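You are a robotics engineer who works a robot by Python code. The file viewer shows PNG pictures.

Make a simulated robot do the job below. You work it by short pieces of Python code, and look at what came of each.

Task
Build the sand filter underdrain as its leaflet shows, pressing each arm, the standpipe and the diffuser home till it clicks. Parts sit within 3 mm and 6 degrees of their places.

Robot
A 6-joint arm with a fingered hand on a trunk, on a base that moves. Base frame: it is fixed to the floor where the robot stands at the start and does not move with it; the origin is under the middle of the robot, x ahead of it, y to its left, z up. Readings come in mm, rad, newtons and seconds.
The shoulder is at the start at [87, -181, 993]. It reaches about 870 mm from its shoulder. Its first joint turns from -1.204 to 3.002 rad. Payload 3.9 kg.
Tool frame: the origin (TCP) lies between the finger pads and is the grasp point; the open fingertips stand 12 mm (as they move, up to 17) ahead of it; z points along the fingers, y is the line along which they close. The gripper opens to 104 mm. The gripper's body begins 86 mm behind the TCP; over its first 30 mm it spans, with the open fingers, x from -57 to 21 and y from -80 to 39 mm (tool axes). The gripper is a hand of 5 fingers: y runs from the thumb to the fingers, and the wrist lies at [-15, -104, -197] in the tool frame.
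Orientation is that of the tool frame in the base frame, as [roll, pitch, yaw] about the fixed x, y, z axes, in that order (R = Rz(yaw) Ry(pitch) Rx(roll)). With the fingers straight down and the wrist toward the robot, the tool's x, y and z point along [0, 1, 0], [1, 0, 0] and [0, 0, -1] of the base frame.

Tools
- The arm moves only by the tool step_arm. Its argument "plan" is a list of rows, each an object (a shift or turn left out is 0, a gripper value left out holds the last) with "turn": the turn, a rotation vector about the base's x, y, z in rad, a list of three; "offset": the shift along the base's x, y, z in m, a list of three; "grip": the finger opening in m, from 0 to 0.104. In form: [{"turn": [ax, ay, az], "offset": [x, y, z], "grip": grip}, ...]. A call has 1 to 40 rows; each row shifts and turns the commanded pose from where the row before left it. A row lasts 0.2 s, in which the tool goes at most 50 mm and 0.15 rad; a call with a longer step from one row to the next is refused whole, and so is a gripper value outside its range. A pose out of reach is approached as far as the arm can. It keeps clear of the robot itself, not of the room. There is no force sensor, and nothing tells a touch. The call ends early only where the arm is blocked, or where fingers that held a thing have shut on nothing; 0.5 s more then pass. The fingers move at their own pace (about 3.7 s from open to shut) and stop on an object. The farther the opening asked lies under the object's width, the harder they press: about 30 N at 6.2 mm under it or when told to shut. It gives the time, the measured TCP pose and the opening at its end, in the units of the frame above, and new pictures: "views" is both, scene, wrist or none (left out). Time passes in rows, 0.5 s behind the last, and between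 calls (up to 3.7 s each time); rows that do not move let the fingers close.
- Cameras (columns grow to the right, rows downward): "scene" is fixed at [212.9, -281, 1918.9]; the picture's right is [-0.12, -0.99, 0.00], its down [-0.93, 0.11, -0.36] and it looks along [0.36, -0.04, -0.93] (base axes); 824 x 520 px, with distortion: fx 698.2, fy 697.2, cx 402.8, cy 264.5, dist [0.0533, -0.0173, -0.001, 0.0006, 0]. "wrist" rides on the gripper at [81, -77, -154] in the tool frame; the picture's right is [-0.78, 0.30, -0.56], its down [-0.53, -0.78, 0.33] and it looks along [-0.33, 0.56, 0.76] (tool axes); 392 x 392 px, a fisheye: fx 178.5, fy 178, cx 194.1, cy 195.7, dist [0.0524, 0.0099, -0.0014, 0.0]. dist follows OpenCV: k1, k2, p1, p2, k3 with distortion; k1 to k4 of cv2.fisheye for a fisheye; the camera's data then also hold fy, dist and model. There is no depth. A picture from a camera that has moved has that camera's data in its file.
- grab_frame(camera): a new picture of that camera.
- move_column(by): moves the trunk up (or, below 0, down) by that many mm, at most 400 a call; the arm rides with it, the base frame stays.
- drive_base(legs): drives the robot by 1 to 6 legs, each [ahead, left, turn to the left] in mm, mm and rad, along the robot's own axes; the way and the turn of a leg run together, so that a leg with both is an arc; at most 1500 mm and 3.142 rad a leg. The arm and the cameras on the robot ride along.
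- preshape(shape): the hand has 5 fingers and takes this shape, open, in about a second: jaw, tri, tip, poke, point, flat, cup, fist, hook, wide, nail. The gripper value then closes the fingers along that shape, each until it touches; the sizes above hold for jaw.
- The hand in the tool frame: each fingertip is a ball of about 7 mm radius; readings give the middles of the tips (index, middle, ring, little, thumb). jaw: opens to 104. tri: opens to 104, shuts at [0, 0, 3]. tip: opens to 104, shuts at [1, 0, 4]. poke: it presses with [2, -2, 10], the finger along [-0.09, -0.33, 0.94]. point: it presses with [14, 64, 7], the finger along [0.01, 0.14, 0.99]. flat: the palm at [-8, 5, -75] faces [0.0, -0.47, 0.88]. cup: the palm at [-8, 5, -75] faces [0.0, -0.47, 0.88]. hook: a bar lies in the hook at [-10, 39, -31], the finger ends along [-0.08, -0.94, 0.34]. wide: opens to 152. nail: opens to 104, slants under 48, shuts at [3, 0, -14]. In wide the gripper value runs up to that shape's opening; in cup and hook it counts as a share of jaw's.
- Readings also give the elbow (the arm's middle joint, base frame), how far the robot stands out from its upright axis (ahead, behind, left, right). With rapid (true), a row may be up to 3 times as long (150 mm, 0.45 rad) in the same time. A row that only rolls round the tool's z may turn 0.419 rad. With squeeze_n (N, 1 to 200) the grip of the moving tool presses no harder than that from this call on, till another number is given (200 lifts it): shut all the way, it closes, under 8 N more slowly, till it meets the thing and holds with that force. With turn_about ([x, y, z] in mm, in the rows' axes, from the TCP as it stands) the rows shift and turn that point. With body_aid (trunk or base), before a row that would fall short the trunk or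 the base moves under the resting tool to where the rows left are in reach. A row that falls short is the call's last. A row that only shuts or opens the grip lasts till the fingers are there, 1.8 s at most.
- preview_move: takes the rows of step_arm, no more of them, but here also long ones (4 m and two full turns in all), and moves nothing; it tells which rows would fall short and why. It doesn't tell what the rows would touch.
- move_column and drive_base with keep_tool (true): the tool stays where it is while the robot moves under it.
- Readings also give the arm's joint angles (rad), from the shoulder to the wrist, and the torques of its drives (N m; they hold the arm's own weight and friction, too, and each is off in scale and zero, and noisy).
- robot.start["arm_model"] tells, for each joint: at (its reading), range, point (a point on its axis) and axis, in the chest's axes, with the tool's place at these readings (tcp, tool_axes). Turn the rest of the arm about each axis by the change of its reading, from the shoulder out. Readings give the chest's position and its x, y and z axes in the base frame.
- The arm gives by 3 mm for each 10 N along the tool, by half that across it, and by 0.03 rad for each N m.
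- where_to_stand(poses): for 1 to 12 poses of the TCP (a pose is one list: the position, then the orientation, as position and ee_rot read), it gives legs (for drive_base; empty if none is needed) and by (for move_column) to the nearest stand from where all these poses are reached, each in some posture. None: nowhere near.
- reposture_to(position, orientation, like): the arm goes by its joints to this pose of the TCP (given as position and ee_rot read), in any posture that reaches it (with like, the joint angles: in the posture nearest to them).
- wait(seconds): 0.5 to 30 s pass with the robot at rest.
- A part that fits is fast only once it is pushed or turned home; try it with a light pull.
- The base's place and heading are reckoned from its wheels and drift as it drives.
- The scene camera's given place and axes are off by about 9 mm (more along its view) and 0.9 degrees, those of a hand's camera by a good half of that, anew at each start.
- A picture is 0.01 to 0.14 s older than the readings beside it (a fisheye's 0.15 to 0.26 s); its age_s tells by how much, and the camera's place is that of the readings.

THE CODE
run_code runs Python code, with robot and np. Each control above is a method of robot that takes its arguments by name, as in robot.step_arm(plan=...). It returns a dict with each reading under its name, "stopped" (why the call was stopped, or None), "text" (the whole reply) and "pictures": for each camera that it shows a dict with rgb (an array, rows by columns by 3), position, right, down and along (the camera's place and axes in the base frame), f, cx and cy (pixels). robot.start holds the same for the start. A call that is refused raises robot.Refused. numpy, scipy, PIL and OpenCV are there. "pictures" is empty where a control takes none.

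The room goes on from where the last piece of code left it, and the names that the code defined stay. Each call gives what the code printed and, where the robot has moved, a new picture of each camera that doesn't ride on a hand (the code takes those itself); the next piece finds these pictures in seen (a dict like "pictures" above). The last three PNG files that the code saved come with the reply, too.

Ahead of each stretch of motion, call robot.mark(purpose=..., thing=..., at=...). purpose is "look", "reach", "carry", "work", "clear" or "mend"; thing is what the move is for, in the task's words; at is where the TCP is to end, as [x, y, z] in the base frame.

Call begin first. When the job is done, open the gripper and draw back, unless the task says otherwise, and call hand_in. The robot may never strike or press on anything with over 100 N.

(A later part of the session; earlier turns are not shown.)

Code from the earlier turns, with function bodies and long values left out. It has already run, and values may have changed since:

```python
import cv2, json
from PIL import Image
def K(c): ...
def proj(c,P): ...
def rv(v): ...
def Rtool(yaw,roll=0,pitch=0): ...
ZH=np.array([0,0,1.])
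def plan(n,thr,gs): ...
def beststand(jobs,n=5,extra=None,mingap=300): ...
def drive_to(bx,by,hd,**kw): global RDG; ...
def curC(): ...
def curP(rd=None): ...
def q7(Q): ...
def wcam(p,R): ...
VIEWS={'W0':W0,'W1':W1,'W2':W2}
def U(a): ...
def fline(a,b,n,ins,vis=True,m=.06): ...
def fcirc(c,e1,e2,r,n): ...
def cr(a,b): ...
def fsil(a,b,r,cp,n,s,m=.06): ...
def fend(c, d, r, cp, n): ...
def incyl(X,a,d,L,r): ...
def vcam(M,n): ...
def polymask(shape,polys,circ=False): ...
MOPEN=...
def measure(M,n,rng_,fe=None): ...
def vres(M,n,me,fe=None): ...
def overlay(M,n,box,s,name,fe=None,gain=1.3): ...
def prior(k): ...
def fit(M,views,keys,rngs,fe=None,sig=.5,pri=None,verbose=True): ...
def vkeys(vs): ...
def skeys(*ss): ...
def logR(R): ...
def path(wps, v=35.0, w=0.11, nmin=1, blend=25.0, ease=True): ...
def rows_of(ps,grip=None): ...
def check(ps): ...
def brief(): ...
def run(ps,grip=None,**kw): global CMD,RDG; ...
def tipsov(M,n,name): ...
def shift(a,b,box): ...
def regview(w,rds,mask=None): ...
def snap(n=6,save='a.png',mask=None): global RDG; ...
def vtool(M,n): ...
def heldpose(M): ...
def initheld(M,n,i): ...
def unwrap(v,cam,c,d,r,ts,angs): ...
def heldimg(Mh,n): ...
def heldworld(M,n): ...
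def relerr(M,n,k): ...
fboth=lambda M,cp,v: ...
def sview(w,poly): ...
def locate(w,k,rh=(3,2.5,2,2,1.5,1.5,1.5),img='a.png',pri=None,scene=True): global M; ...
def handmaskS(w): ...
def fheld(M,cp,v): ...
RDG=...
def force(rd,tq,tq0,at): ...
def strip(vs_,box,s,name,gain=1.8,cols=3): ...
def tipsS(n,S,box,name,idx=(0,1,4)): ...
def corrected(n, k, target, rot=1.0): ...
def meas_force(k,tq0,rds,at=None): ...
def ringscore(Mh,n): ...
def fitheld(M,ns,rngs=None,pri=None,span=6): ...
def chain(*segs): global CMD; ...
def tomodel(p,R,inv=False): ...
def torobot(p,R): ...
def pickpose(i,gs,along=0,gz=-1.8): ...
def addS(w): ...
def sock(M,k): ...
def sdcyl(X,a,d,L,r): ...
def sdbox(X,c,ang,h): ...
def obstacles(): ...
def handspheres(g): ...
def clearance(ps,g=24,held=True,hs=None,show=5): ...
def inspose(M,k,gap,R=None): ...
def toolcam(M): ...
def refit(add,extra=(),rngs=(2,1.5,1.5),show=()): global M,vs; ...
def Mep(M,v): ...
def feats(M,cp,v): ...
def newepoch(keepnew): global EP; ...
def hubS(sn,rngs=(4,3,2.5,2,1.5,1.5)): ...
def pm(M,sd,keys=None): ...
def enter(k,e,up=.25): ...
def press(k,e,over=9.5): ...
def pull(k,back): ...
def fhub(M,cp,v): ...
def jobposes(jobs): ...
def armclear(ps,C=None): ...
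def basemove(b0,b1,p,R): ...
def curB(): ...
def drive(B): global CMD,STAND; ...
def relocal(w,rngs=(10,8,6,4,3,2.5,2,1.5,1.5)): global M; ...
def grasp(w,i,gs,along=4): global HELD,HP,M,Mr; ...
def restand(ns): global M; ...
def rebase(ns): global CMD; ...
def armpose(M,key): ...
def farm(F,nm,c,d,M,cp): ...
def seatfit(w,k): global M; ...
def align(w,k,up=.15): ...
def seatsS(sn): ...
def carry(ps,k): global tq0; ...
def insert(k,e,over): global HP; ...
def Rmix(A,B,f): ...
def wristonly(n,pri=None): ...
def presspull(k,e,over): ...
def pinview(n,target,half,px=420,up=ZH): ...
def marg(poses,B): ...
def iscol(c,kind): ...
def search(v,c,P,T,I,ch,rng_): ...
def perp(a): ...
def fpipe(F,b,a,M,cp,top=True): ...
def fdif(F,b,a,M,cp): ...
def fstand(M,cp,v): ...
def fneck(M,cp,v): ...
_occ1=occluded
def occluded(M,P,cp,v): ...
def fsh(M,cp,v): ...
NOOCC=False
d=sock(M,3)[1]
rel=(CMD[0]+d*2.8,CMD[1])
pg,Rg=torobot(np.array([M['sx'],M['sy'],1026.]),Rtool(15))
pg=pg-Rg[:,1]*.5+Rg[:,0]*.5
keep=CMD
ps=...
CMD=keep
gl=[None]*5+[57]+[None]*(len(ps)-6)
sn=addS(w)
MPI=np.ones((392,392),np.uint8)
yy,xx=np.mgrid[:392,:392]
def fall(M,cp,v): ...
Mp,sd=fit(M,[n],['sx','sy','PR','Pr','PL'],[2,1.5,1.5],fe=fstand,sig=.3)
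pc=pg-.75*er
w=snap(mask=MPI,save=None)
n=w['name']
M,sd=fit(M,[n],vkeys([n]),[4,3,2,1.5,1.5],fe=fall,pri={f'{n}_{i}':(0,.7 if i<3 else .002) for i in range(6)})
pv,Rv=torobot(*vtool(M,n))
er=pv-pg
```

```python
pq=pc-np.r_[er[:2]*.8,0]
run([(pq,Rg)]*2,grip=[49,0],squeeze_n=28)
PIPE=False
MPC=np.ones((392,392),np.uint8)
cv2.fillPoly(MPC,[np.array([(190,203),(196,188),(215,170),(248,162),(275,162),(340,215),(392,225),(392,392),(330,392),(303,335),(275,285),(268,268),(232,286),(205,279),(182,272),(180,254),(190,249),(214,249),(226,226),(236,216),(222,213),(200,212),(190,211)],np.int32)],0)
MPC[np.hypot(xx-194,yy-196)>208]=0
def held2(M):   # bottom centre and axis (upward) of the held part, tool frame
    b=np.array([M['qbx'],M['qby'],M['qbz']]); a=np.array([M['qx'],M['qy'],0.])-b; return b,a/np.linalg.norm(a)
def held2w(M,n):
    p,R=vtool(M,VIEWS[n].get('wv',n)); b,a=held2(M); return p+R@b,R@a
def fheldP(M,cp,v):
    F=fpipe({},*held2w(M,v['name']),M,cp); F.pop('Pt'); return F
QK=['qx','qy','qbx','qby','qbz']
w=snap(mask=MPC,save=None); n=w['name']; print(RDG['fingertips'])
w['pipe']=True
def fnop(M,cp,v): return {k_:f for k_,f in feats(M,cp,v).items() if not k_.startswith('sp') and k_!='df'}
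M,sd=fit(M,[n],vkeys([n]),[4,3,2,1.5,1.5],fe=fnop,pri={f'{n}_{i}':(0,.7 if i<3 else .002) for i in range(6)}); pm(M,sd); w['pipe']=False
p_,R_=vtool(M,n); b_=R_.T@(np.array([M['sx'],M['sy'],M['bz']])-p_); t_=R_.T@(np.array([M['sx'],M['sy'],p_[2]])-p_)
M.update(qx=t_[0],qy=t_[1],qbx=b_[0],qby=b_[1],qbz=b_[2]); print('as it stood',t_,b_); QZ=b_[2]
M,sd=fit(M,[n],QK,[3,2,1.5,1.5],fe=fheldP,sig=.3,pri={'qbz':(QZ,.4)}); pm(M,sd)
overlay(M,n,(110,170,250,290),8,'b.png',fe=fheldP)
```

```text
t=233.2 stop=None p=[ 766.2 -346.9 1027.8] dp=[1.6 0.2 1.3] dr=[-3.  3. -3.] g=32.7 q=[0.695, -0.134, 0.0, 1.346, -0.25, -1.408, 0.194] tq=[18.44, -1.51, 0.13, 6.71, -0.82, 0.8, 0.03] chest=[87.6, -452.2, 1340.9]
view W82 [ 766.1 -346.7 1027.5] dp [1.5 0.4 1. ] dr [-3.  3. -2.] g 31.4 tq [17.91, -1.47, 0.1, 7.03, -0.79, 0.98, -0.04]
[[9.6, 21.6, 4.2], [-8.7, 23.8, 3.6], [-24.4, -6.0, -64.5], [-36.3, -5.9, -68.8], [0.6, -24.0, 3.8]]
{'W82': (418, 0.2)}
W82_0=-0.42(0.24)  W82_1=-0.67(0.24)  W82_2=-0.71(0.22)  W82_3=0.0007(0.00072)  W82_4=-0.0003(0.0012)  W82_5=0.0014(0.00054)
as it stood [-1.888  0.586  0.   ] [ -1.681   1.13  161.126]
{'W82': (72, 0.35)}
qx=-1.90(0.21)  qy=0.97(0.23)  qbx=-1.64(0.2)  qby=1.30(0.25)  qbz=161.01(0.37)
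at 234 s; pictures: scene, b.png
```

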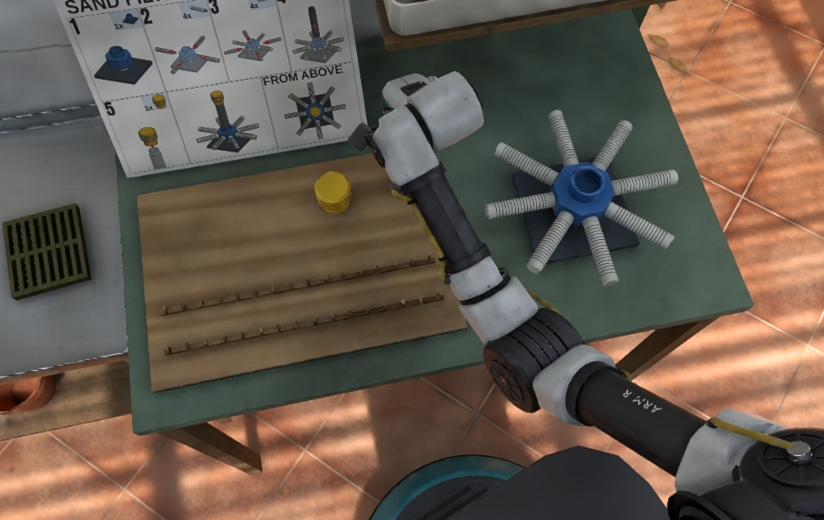

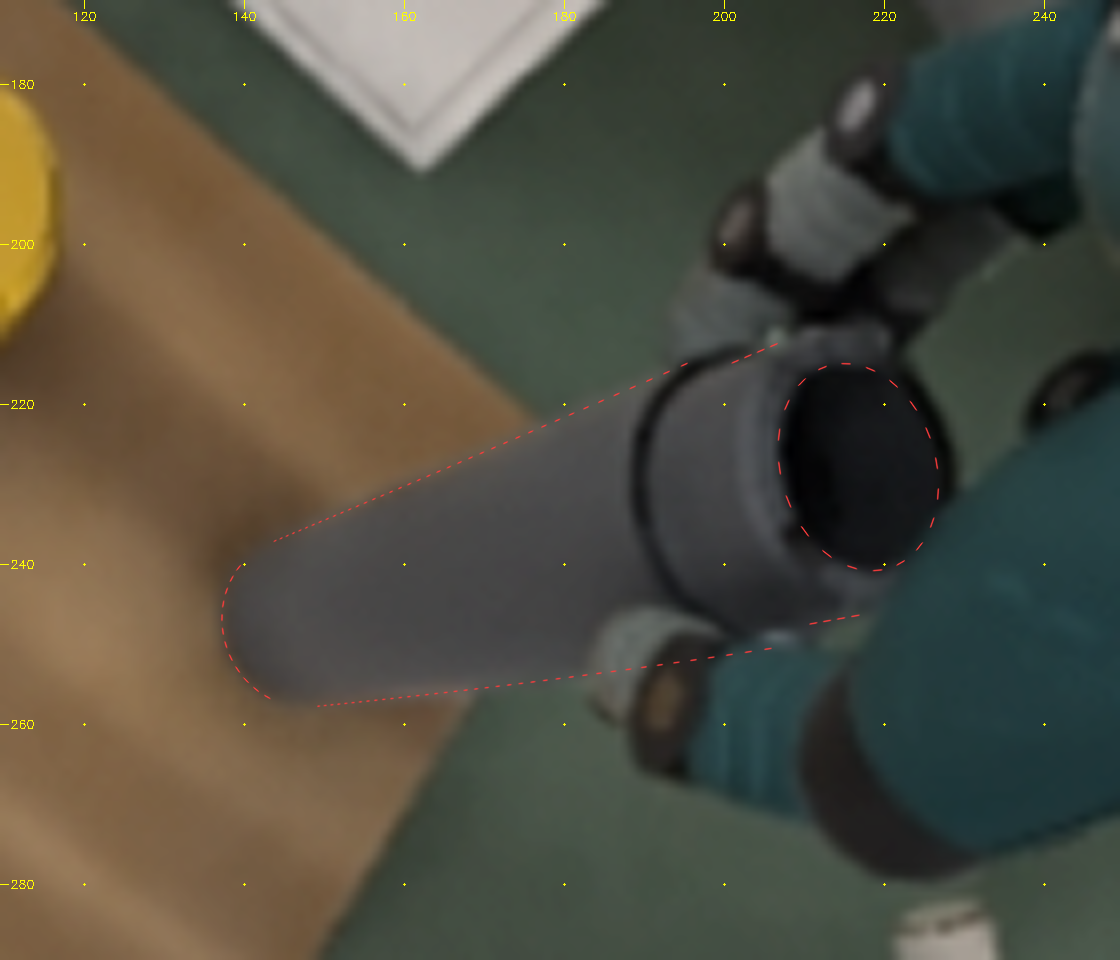

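```python
cv2.fillPoly(MPC,[np.array([(180,246),(188,242),(202,244),(206,247),(214,249),(200,262),(180,262)],np.int32)],0)
def pipehs():
    b,a=held2(M); e1,e2=perp(a); an=np.arange(12)*np.pi/6
    X=np.vstack([b+np.linspace(20,170,12)[:,None]*a,b+a*2+17.5*(np.cos(an)[:,None]*e1+np.sin(an)[:,None]*e2)]); return X,np.r_[[19.5]*12,[2.]*12]
NECK=np.array([M['hx']+.03,M['hy']-.1,959.8])
Re=Rtool(15); b_,a_=held2(M); pe,Re=torobot(NECK+ZH*7-Re@b_,Re); ps_,Rs_=CMD; print(pe)
ps=chain(([(ps_+ZH*14,Rs_)],dict(v=8,nmin=3)),([(ps_+np.array([-22,-22,62.]),Rs_),(np.array([718,-470,pe[2]+16]),Re),(pe+ZH*18,Re)],dict(v=30)),([(pe,Re)],dict(v=7,nmin=3,ease=False)))
print(len(ps)); clearance(ps,g=36,hs=pipehs()); armclear(ps); t=check(ps+[(pe-ZH*42,Re)])
```

```text
[ 696.12  -623.603 1127.812]
19
  part-table:  [-3  1  7 13 29 50 67 80 93 99 99 99 99 99 99 99 99 99 97]
  part-neck:  [99 99 99 99 99 99 99 99 99 99 82 56 34 23 23 24 18 12  6]
  part-hub:  [99 99 99 99 99 99 99 99 99 96 75 56 47 47 47 48 42 36 30]
  hand-shelf:  [35 33 33 35 40 42 50 58 66 73 81 87 93 99 99 99 99 99 99]
margins [0.27 0.27 0.27 0.28 0.28 0.31 0.29 0.22 0.16 0.11 0.09 0.1  0.14 0.22 0.38 0.3  0.31 0.31 0.32 0.4 ]
every row is in reach
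fingertips at the last pose, as now bent (base frame): [[715.0, -609.0, 1082.0], [721.0, -625.0, 1082.0], [696.0, -648.0, 1150.0], [699.0, -660.0, 1155.0], [673.0, -629.0, 1083.0]]
at 234 s; pictures: scene
```

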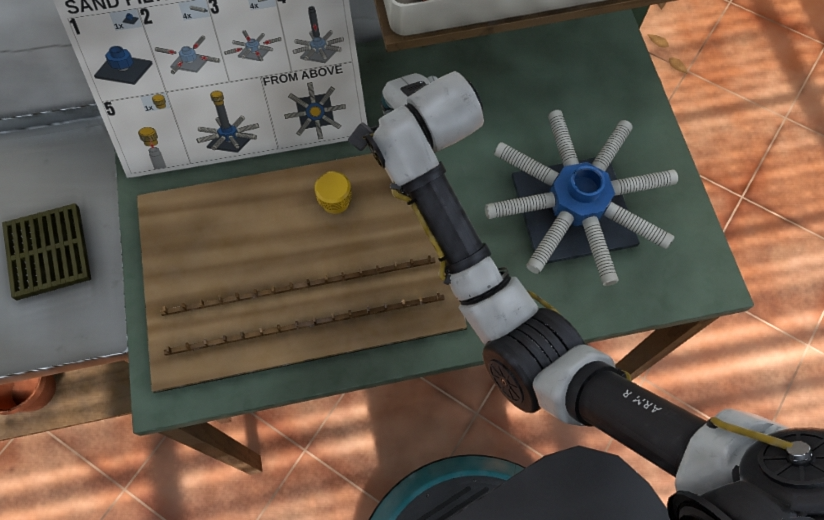

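```python
ps=chain(([(ps_+ZH*14,Rs_)],dict(v=8,nmin=3)),([(ps_+np.array([-16,-25,55.]),Rs_),(np.array([722,-520,pe[2]+16]),Re),(pe+ZH*18,Re)],dict(v=30)),([(pe,Re)],dict(v=7,nmin=3,ease=False)))
clearance(ps,g=36,hs=pipehs()); t=check(ps); assert 'every row' in t['text']
def occluded(M,P,cp,v):
    if NOOCC: return np.zeros(len(P),bool)
    o=_occ1(M,P,cp,v)
    if v.get('cyl'):
        d=cp-P; d/=np.linalg.norm(d,axis=1)[:,None]; X=P[:,None]+d[:,None]*np.r_[np.arange(1.5,60,1.5),np.arange(60,400,4)][None,:,None]
        for c in v['cyl']: o|=incyl(X,*c).any(1)
    return o
def locateP(w,img='a.png',zsd=.5,rngs=(5,3,2,1.5,1.5)):
    global M
    n=w['name']; b,a=held2w(M,n); w['cyl']=[(b-a*2,a,M['PL']+4,M['PR']+3)]
    M,sd=fit(M,[n],vkeys([n]),[4,3,2,1.5,1.5],fe=fhub,pri={f'{n}_{i}':(0,.8 if i<3 else .002) for i in range(6)}); pm(M,sd)
    sn=sview(w,[(0,0),(1,1),(0,1)]); VIEWS[sn]['mask']=handmaskS(w); w['cyl']=[]
    M,sd=fit(M,[n,sn],QK,list(rngs),fe=fheldP,sig=.3,pri={'qbz':(QZ,zsd)}); pm(M,sd); w['held2']={g:M[g] for g in QK}
    b,a=held2w(M,n); e=b-NECK; print('foot rel neck',e.round(2),'tilt deg',np.degrees(a[:2]).round(2))
    for nn in (n,sn):
        M1,_=fit(M,[nn],QK,[1.5,1.5],fe=fheldP,sig=.3,pri={'qbz':(M['qbz'],.01),'qx':(M['qx'],1),'qy':(M['qy'],1)},verbose=False); print('  ',nn,'alone',(held2w(M1,n)[0]-NECK).round(2))
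    if img:
        fe=lambda M,cp,v:{**fheldP(M,cp,v),**fhub(M,cp,v)}; ims=[]
        for nn in (n,sn):
            u,v_=proj(vcam(M,nn),b+a*75).astype(int); hw=65 if nn==n else 65; overlay(M,nn,(u-hw,v_-hw,u+hw,v_+hw),7,'t.bmp',fe=fe); ims.append(np.array(Image.open('t.bmp')))
        Image.fromarray(np.hstack(ims)).save(img)
    return e,a
robot.mark(purpose='carry',thing='standpipe',at=pe.round().tolist())
r1=run(ps); w=snap(mask=MPC,save=None); print(RDG['fingertips']); tq0=np.mean([r1['joint torques'],RDG['joint torques']],0)
e,a=locateP(w)
```

```text
part-table:  [-3  1  7 13 29 48 63 74 85 96 99 99 99 99 99 99 99 97]
  part-neck:  [99 99 99 99 99 99 99 99 99 85 60 36 23 23 24 18 12  6]
  part-hub:  [99 99 99 99 99 99 99 99 94 73 57 47 47 47 48 42 36 30]
  hand-shelf:  [35 33 33 35 39 41 46 53 60 68 75 83 93 99 99 99 99 99]
  part-s-2:  [99 99 99 99 94 73 52 41 40 44 51 54 55 55 59 57 52 47]
margins [0.27 0.27 0.27 0.28 0.3  0.34 0.3  0.24 0.19 0.14 0.12 0.14 0.22 0.37 0.3  0.31 0.31 0.32]
every row is in reach
fingertips at the last pose, as now bent (base frame): [[715.0, -610.0, 1124.0], [721.0, -626.0, 1124.0], [696.0, -648.0, 1192.0], [699.0, -660.0, 1197.0], [672.0, -630.0, 1125.0]]
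t=238.5 stop=None p=[ 696.1 -623.3 1126.2] dp=[-0.   0.3 -1.6] dr=[-2.  1. -1.] g=28.2 q=[0.202, 1.038, 0.0, 2.129, 0.805, -1.51, 0.63] tq=[10.53, 10.93, 0.0, 3.43, -1.2, 0.73, -0.02] chest=[87.5, -454.2, 1340.0]
view W83 [ 696.3 -623.2 1126.7] dp [ 0.2  0.4 -1.1] dr [-2.  1. -2.] g 28.2 tq [10.2, 10.99, 0.08, 3.67, -1.16, 0.81, 0.04]
[[9.9, 22.0, 3.6], [-8.6, 22.7, 4.1], [-25.3, -3.8, -65.3], [-37.1, -6.5, -69.5], [-0.3, -23.4, 2.7]]
{'W83': (397, 0.22)}
W83_0=-0.16(0.35)  W83_1=-0.57(0.34)  W83_2=0.40(0.36)  W83_3=-0.0010(0.0015)  W83_4=-0.0002(0.0016)  W83_5=-0.0005(0.00071)
{'W83': (90, 0.4), 'SW83': (70, 0.5)}
qx=-1.30(0.23)  qy=1.22(0.22)  qbx=1.73(0.16)  qby=3.40(0.16)  qbz=160.42(0.36)
foot rel neck [1.01 3.13 6.83] tilt deg [-0.41 -1.07]
   W83 alone [1.19 3.24 6.83]
   SW83 alone [0.97 3.08 6.83]
at 239 s; pictures: scene, a.png
```

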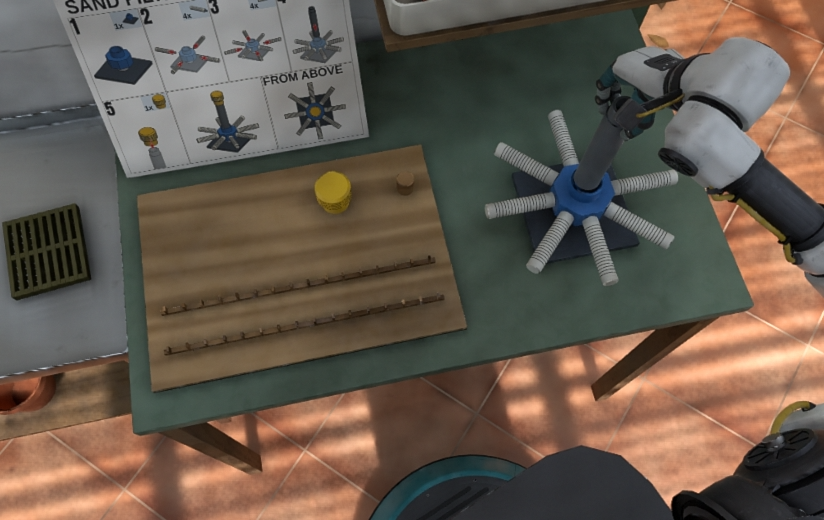

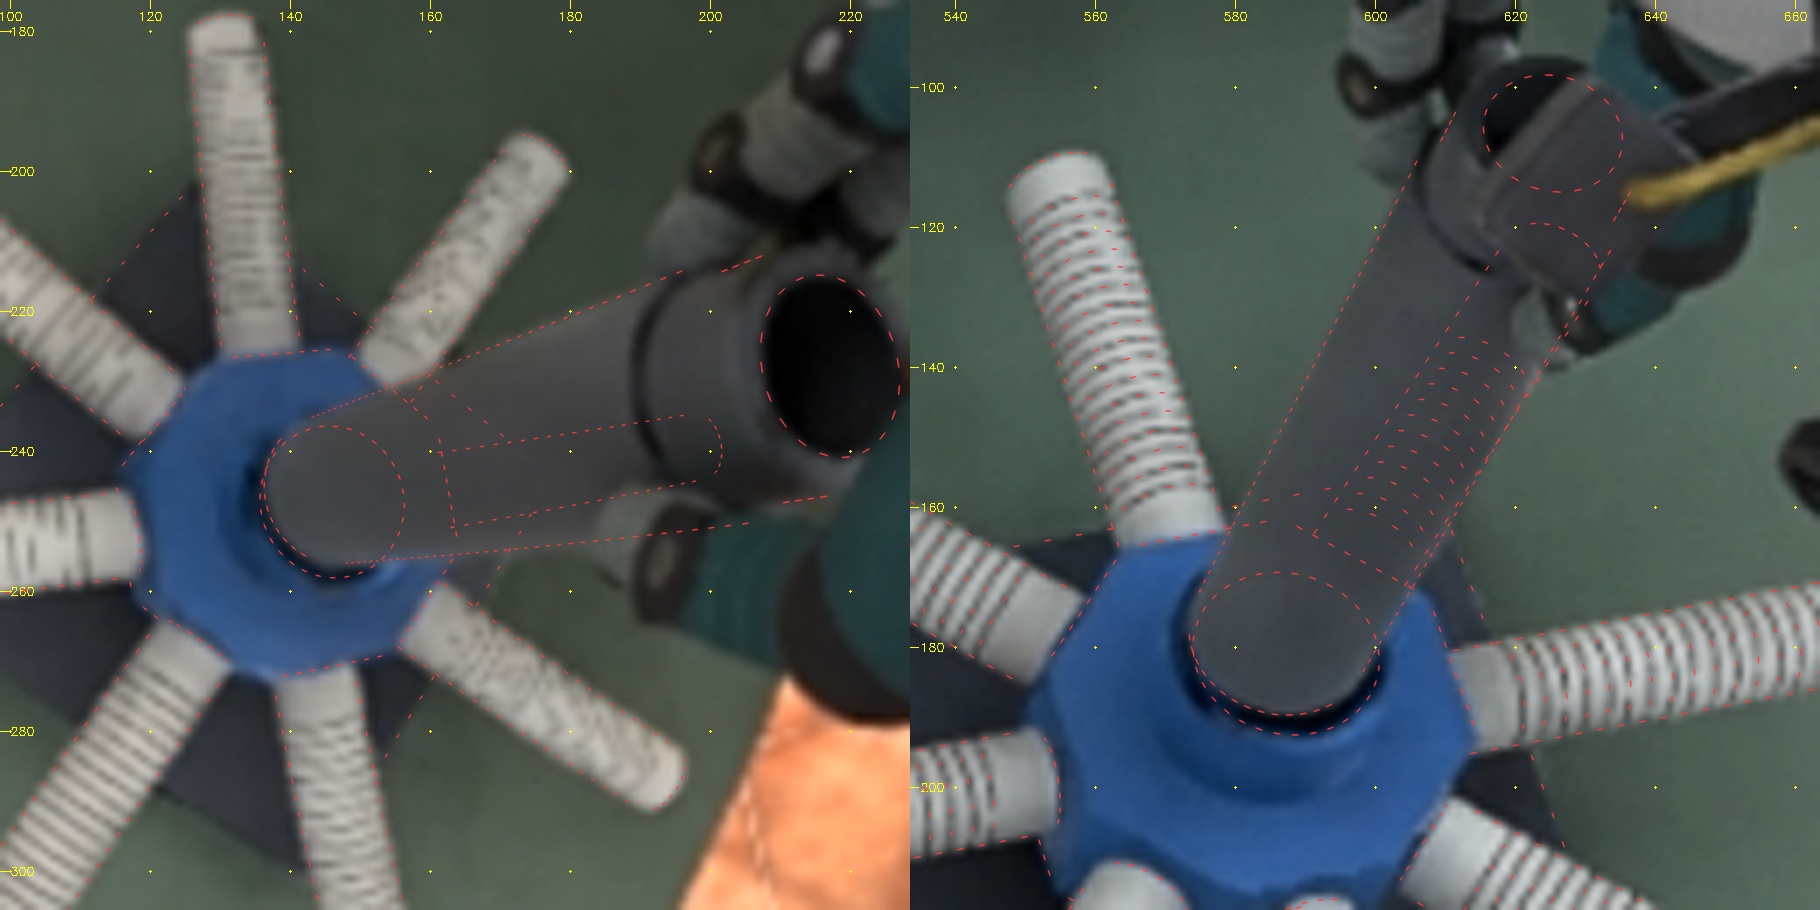

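```python
M1,sd=fit(M,['W83','SW83'],QK+['PR'],[2,1.5,1.5],fe=fheldP,sig=.3,pri={'qbz':(QZ,.5)}); pm(M1,sd); print(held2w(M1,'W83')[0]-NECK)
for nn in ('W83','SW83'):
    me=measure(M,nn,1.5,fheldP)
    for k_ in me: print(nn,k_,vres(M,nn,{k_:me[k_]},fheldP).round(1))
def corr2(n,target,rot=1.):
    b,a=held2w(M,n); p,R=vtool(M,n); Q=rv(cr(a,ZH)*rot); pn=np.array(target)+Q@(p-b); cp,cR=VIEWS[n]['cmd']; return cp+pn-p,Q@cR
pn,Rn=corr2('W83',NECK+ZH*2.5); print(pn-CMD[0])
robot.mark(purpose='work',thing='standpipe',at=(pn-ZH*26).round().tolist())
r1=run(path([(pn,Rn)],nmin=3)); w=snap(mask=MPC,save=None); tq0=np.mean([tq0,r1['joint torques'],RDG['joint torques']],0)
e,a=locateP(w,rngs=(3,2,1.5,1.5))
```

```text
{'W83': (90, 0.32), 'SW83': (70, 0.55)}
qx=-1.49(0.25)  qy=1.32(0.22)  qbx=1.47(0.2)  qby=3.64(0.18)  qbz=160.60(0.37)  PR=19.74(0.07)
[1.304 2.942 6.647]
W83 P1 [ 0.5  0.5  0.5  0.5  0.4  0.6 -0.  -0.3 -0.5 -0.6 -0.6 -0.7 -0.7 -0.7 -0.8  1.1  0.8  0.7  0.7  0.8  1.1  0.8  0.9  1. ]
W83 Pp1 [-0.3]
W83 P-1 [ 0.1  0.2  0.3  0.2  0.   0.   0.1  0.1  0.2  0.1  0.3  0.4  0.1  0.  -0.  -0.1 -0.1 -0.   0.2 -0.1 -0.2  0.2  0.4  0.3  0.5  0.6  0.3  0.4  0.5
  0.4  0.4  0.4  0.3  0.2  0.4  0.2  0.6 -0.8  0.3]
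W83 Pb [ 0.1  0.  -0.1 -0.2 -0.2 -0.3 -0.1  0.2  0.  -0.1 -0.1 -0.2]
W83 Pi [ 0.2  0.1  0.1  0.  -0.  -0.  -0.2 -0.3 -0.1 -0.2 -0.3 -0.2  0.1  0. ]
SW83 P1 [ 0.6  0.4  0.3 -0.1 -0.3 -0.2 -0.1 -0.3  0.6  0.4  0.5  1.   0.9  1.   0.7 -0.3 -0.2 -0.2 -0.1 -0.3 -0.5 -0.7 -0.9 -1.  -1. ]
SW83 P-1 [ 0.3 -0.1  0.5  0.7  0.8  0.9 -0.9 -1.  -0.9 -0.8 -0.7 -0.6 -0.3 -0.4 -0.6 -0.5 -0.4 -0.2 -0.1 -0.1  0.  -0.1 -0.1 -0.1 -0.   0.1 -0.   0.2]
SW83 Pb [ 0.1  0.1  0.1 -0.1 -0.  -0.2 -0.1 -0.1 -0.   0.6  0.6  0.1 -0.  -0.1]
SW83 Pi [ 1.1 -0.5]
[ 0.129 -0.149 -4.307]
t=240.1 stop=None p=[ 696.  -622.9 1124.3] dp=[-0.2  0.9  0.8] dr=[-1. -1. -2.] g=29.0 q=[0.22, 0.997, 0.0, 2.124, 0.773, -1.55, 0.599] tq=[10.01, 11.01, 0.2, 3.62, -1.06, 0.84, 0.08] chest=[87.5, -454.1, 1340.0]
view W84 [ 696.6 -624.2 1124.2] dp [ 0.4 -0.5  0.7] dr [-0. -1. -2.] g 29.0 tq [9.85, 10.88, 0.09, 3.69, -1.15, 0.76, 0.04]
{'W84': (386, 0.24)}
W84_0=-0.58(0.34)  W84_1=-0.34(0.34)  W84_2=0.45(0.35)  W84_3=-0.0011(0.0016)  W84_4=0.0003(0.0016)  W84_5=0.0007(0.00072)
{'W84': (78, 0.34), 'SW84': (63, 0.51)}
qx=-1.84(0.24)  qy=1.37(0.25)  qbx=0.81(0.19)  qby=3.51(0.2)  qbz=160.47(0.4)
foot rel neck [ 0.42 -1.26  4.39] tilt deg [-0.14  0.05]
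   W84 alone [ 0.32 -1.41  4.39]
   SW84 alone [ 0.65 -1.09  4.39]
at 241 s; pictures: scene, a.png
```

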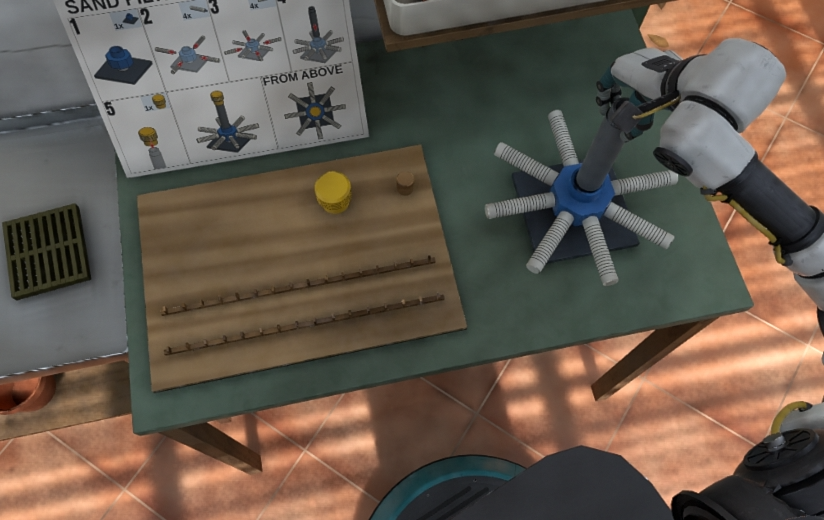

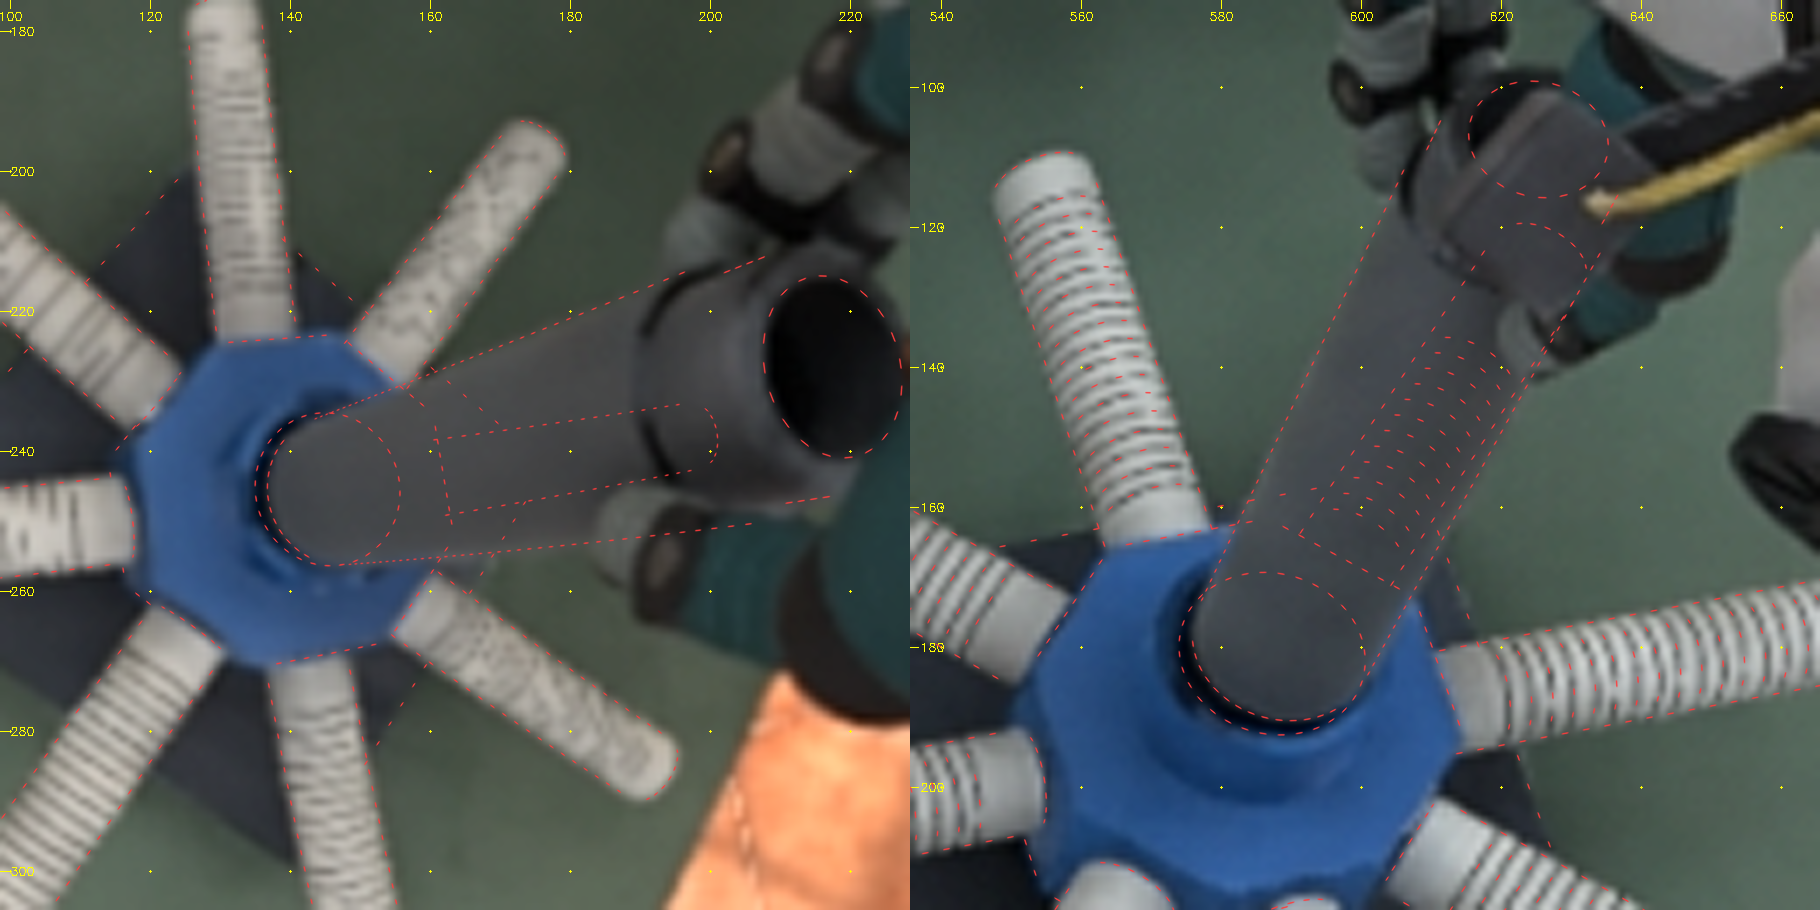

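```python
def forceZ(rds,at=(0,0,0)):
    F,sd,res=force(rds[-1],np.mean([r['joint torques'] for r in rds],0),tq0,list(at)); print('force on hand',F.round(1),'sd',sd.round(1),'res',res.round(1)); return F
pq=CMD[0].copy(); dl=np.r_[-e[:2]*.9,0]
r1=run([(pq+dl*min(1,f*1.5)-ZH*2.7*f,CMD[1]) for f in (.4,.75,1)]); w=snap(mask=MPC,save=None); e,a=locateP(w,rngs=(3,2,1.5,1.5)); F=forceZ([r1,RDG])
if np.linalg.norm(e[:2])<.9:
    pq=CMD[0]-np.r_[e[:2]*.7,0]; D=e[2]+3
    r1=run([(pq-ZH*D*f,CMD[1]) for f in (.15,.4,.7,1)]); w=snap(mask=MPC,save=None); e,a=locateP(w,rngs=(3,2,1.5,1.5),img='b.png'); F=forceZ([r1,RDG])
```

```text
t=241.7 stop=None p=[ 695.7 -622.7 1120.6] dp=[-0.2 -0.1 -0.2] dr=[-1. -1. -2.] g=28.0 q=[0.22, 0.979, 0.0, 2.119, 0.757, -1.555, 0.588] tq=[9.8, 10.53, 0.06, 3.74, -1.08, 0.78, 0.06] chest=[87.4, -454.2, 1340.0]
view W85 [ 696.2 -622.9 1120.3] dp [ 0.3 -0.3 -0.5] dr [-1. -1. -1.] g 27.6 tq [10.18, 10.68, -0.08, 3.89, -1.12, 0.79, 0.04]
{'W85': (392, 0.25)}
W85_0=0.32(0.33)  W85_1=-0.40(0.33)  W85_2=0.16(0.34)  W85_3=-0.0010(0.0015)  W85_4=-0.0007(0.0016)  W85_5=-0.0002(0.00073)
{'W85': (81, 0.37), 'SW85': (60, 0.78)}
qx=-1.53(0.24)  qy=0.70(0.23)  qbx=2.98(0.2)  qby=0.98(0.17)  qbz=160.19(0.39)
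foot rel neck [-1.95  1.41  0.43] tilt deg [ 0.62 -0.42]
   W85 alone [-2.51  1.58  0.43]
   SW85 alone [-1.77  1.63  0.43]
force on hand [ 0.3 -0.2 -0.1] sd [0.7 0.3 0.7] res [-0.2 -0.8  0.4 -0.3 -0.1 -0. ]
at 242 s; pictures: scene, a.png
```

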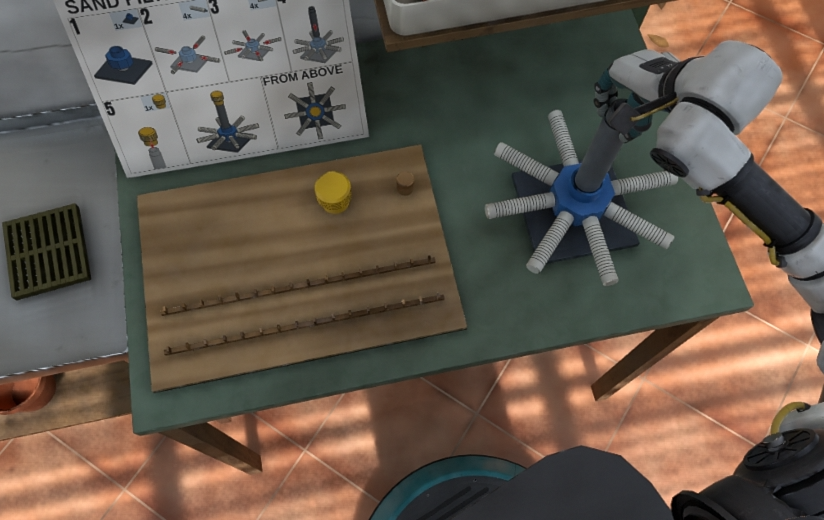

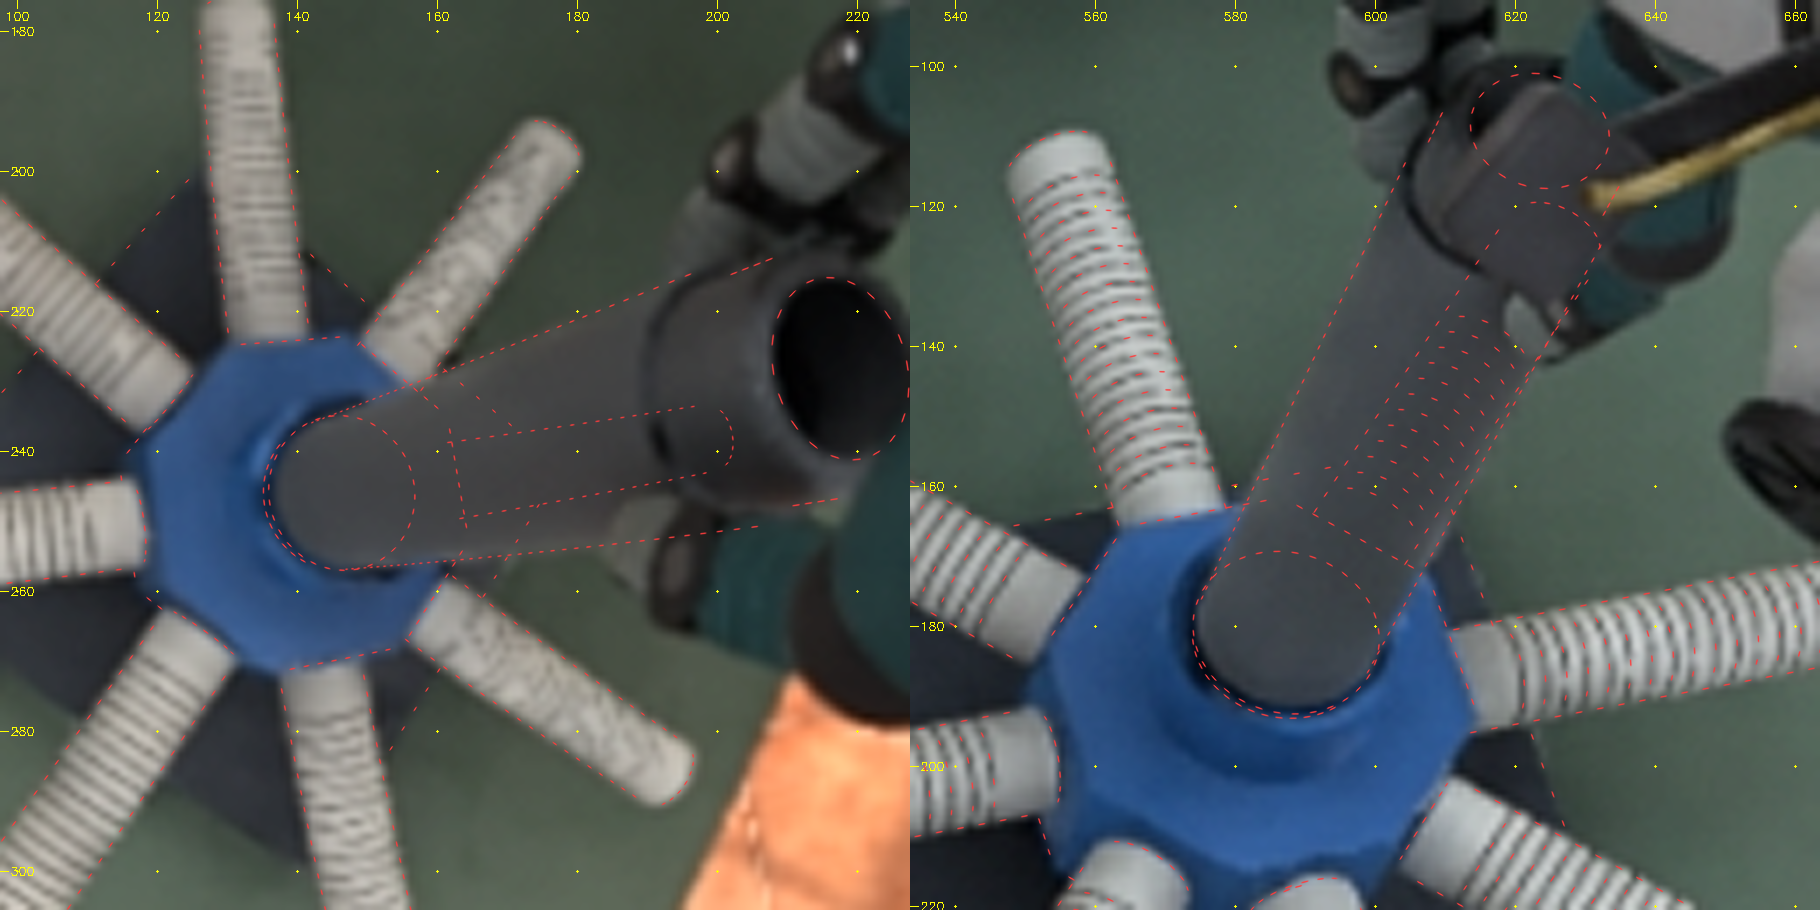

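```python
def fheldP(M,cp,v):
    b,a=held2w(M,v['name']); F=fpipe({},b,a,M,cp); F.pop('Pt'); F.pop('Pp1'); F.pop('Pp-1')
    if v['name'][0]=='S': F.pop('Pi')
    e1,e2=perp(a); P,T,I,V=fcirc(b,e1,e2,M['PR'],64); vv=cp-P; vv-=np.outer(vv@a,a); f=-(I*vv).sum(1)/np.linalg.norm(vv,axis=1); F['Pb']=('R',(P,T,I+a,f>0))
    for q in (1,-1):
        F[f'P{q}']=('col:gray',fsil(b+a*35,b+a*165,M['PR'],cp,12,q,m=.02)); F[f'Pl{q}']=('R',fsil(b,b+a*16,M['PR'],cp,6,q,m=.02))
    return F
ims=[]
for nn in ('W83','W84','W85'):
    M1=dict(M); M1.update(VIEWS['W83']['held2'])
    for vs_ in ([nn,'S'+nn],[nn],['S'+nn]):
        M2,sd=fit(M1,vs_,QK,[2,1.5,1.5,1.5],fe=fheldP,sig=.3,pri={'qbz':(160.6,.01),'qx':(-1.5,.5),'qy':(1.1,.5)},verbose=False); print(vs_,np.array([M2[g] for g in QK]).round(2),(held2w(M2,nn)[0]-NECK).round(2))
        if len(vs_)==2: M3=M2
    col=[]
    for v_ in (nn,'S'+nn):
        u,vv_=proj(vcam(M,v_),NECK).astype(int); overlay(M3,v_,(u-22,vv_-22,u+22,vv_+22),12,'t.bmp',fe=fheldP,gain=2.2); col.append(np.array(Image.open('t.bmp')))
    ims.append(np.vstack(col))
Image.fromarray(np.hstack(ims)).save('a.png')
```

```text
['W83', 'SW83'] [ -1.5    1.26   1.69   3.28 160.6 ] [0.9  3.06 6.65]
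['W83'] [ -1.51   1.24   1.64   3.24 160.6 ] [0.87 3.01 6.65]
['SW83'] [ -1.47   1.28   1.75   3.3  160.6 ] [0.91 3.12 6.65]
['W84', 'SW84'] [ -1.96   1.37   0.7    3.53 160.6 ] [ 0.47 -1.35  4.26]
['W84'] [ -2.01   1.3    0.6    3.43 160.6 ] [ 0.4  -1.48  4.26]
['SW84'] [ -1.44   1.23   0.78   3.64 160.6 ] [ 0.55 -1.26  4.26]
['W85', 'SW85'] [ -2.23   1.36   0.19   3.74 160.6 ] [ 1.44 -0.59  0.05]
['W85'] [ -2.25   1.29   0.02   3.45 160.6 ] [ 1.19 -0.83  0.06]
['SW85'] [ -1.51   1.19   0.23   3.96 160.6 ] [ 1.64 -0.5   0.05]
at 242 s; pictures: a.png
```

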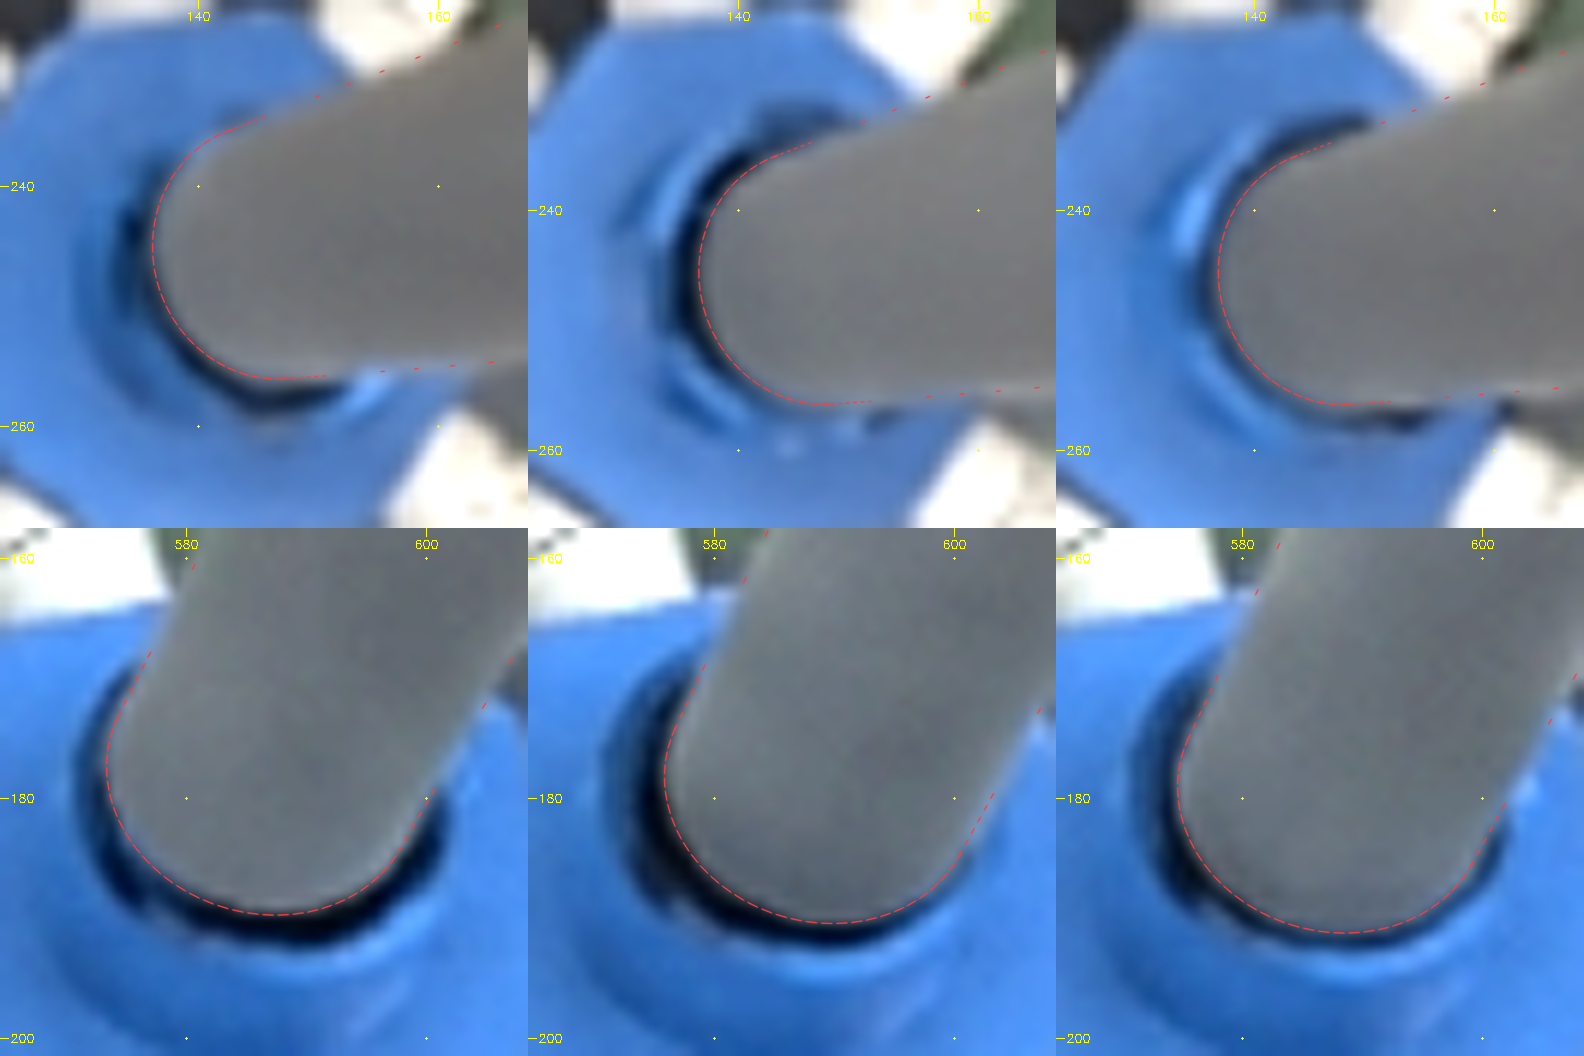

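```python
for g in QK: M[g]=M3[g]
QZ=160.5
pq=CMD[0].copy(); dl=np.array([-1.25,.55,0])
r1=run([(pq+dl*.7,CMD[1]),(pq+dl,CMD[1])]+[(pq+dl-ZH*z_,CMD[1]) for z_ in (.8,2,3.5)]); w=snap(mask=MPC,save=None); e,a=locateP(w,rngs=(2,1.5,1.5)); F=forceZ([r1,RDG])
```

```text
t=243.4 stop=None p=[ 694.3 -621.3 1118. ] dp=[-0.3  0.8  0.7] dr=[-1. -1. -2.] g=27.6 q=[0.213, 0.97, 0.0, 2.121, 0.749, -1.552, 0.586] tq=[10.87, 10.28, -0.09, 3.67, -1.22, 0.7, -0.02] chest=[87.3, -454.3, 1340.0]
view W86 [ 694.5 -621.7 1118. ] dp [-0.1  0.4  0.7] dr [-1. -1. -1.] g 27.6 tq [10.27, 10.58, 0.18, 3.9, -1.11, 0.83, 0.0]
{'W86': (393, 0.24)}
W86_0=0.72(0.33)  W86_1=-0.47(0.33)  W86_2=-0.23(0.34)  W86_3=-0.0016(0.0015)  W86_4=-0.0011(0.0016)  W86_5=-0.0002(0.00071)
{'W86': (41, 0.23), 'SW86': (28, 0.53)}
qx=-1.56(0.27)  qy=0.84(0.26)  qbx=2.03(0.66)  qby=2.44(0.56)  qbz=160.13(0.44)
foot rel neck [-1.46  1.92 -2.18] tilt deg [ 0.04 -0.19]
   W86 alone [-1.27  1.69 -2.18]
   SW86 alone [-5.28  4.74 -2.22]
force on hand [ 0.3  0.2 -0.3] sd [0.7 0.3 0.7] res [ 0.9 -1.8  0.4 -0.1  0.  -1.7]
at 244 s; pictures: scene, a.png
```

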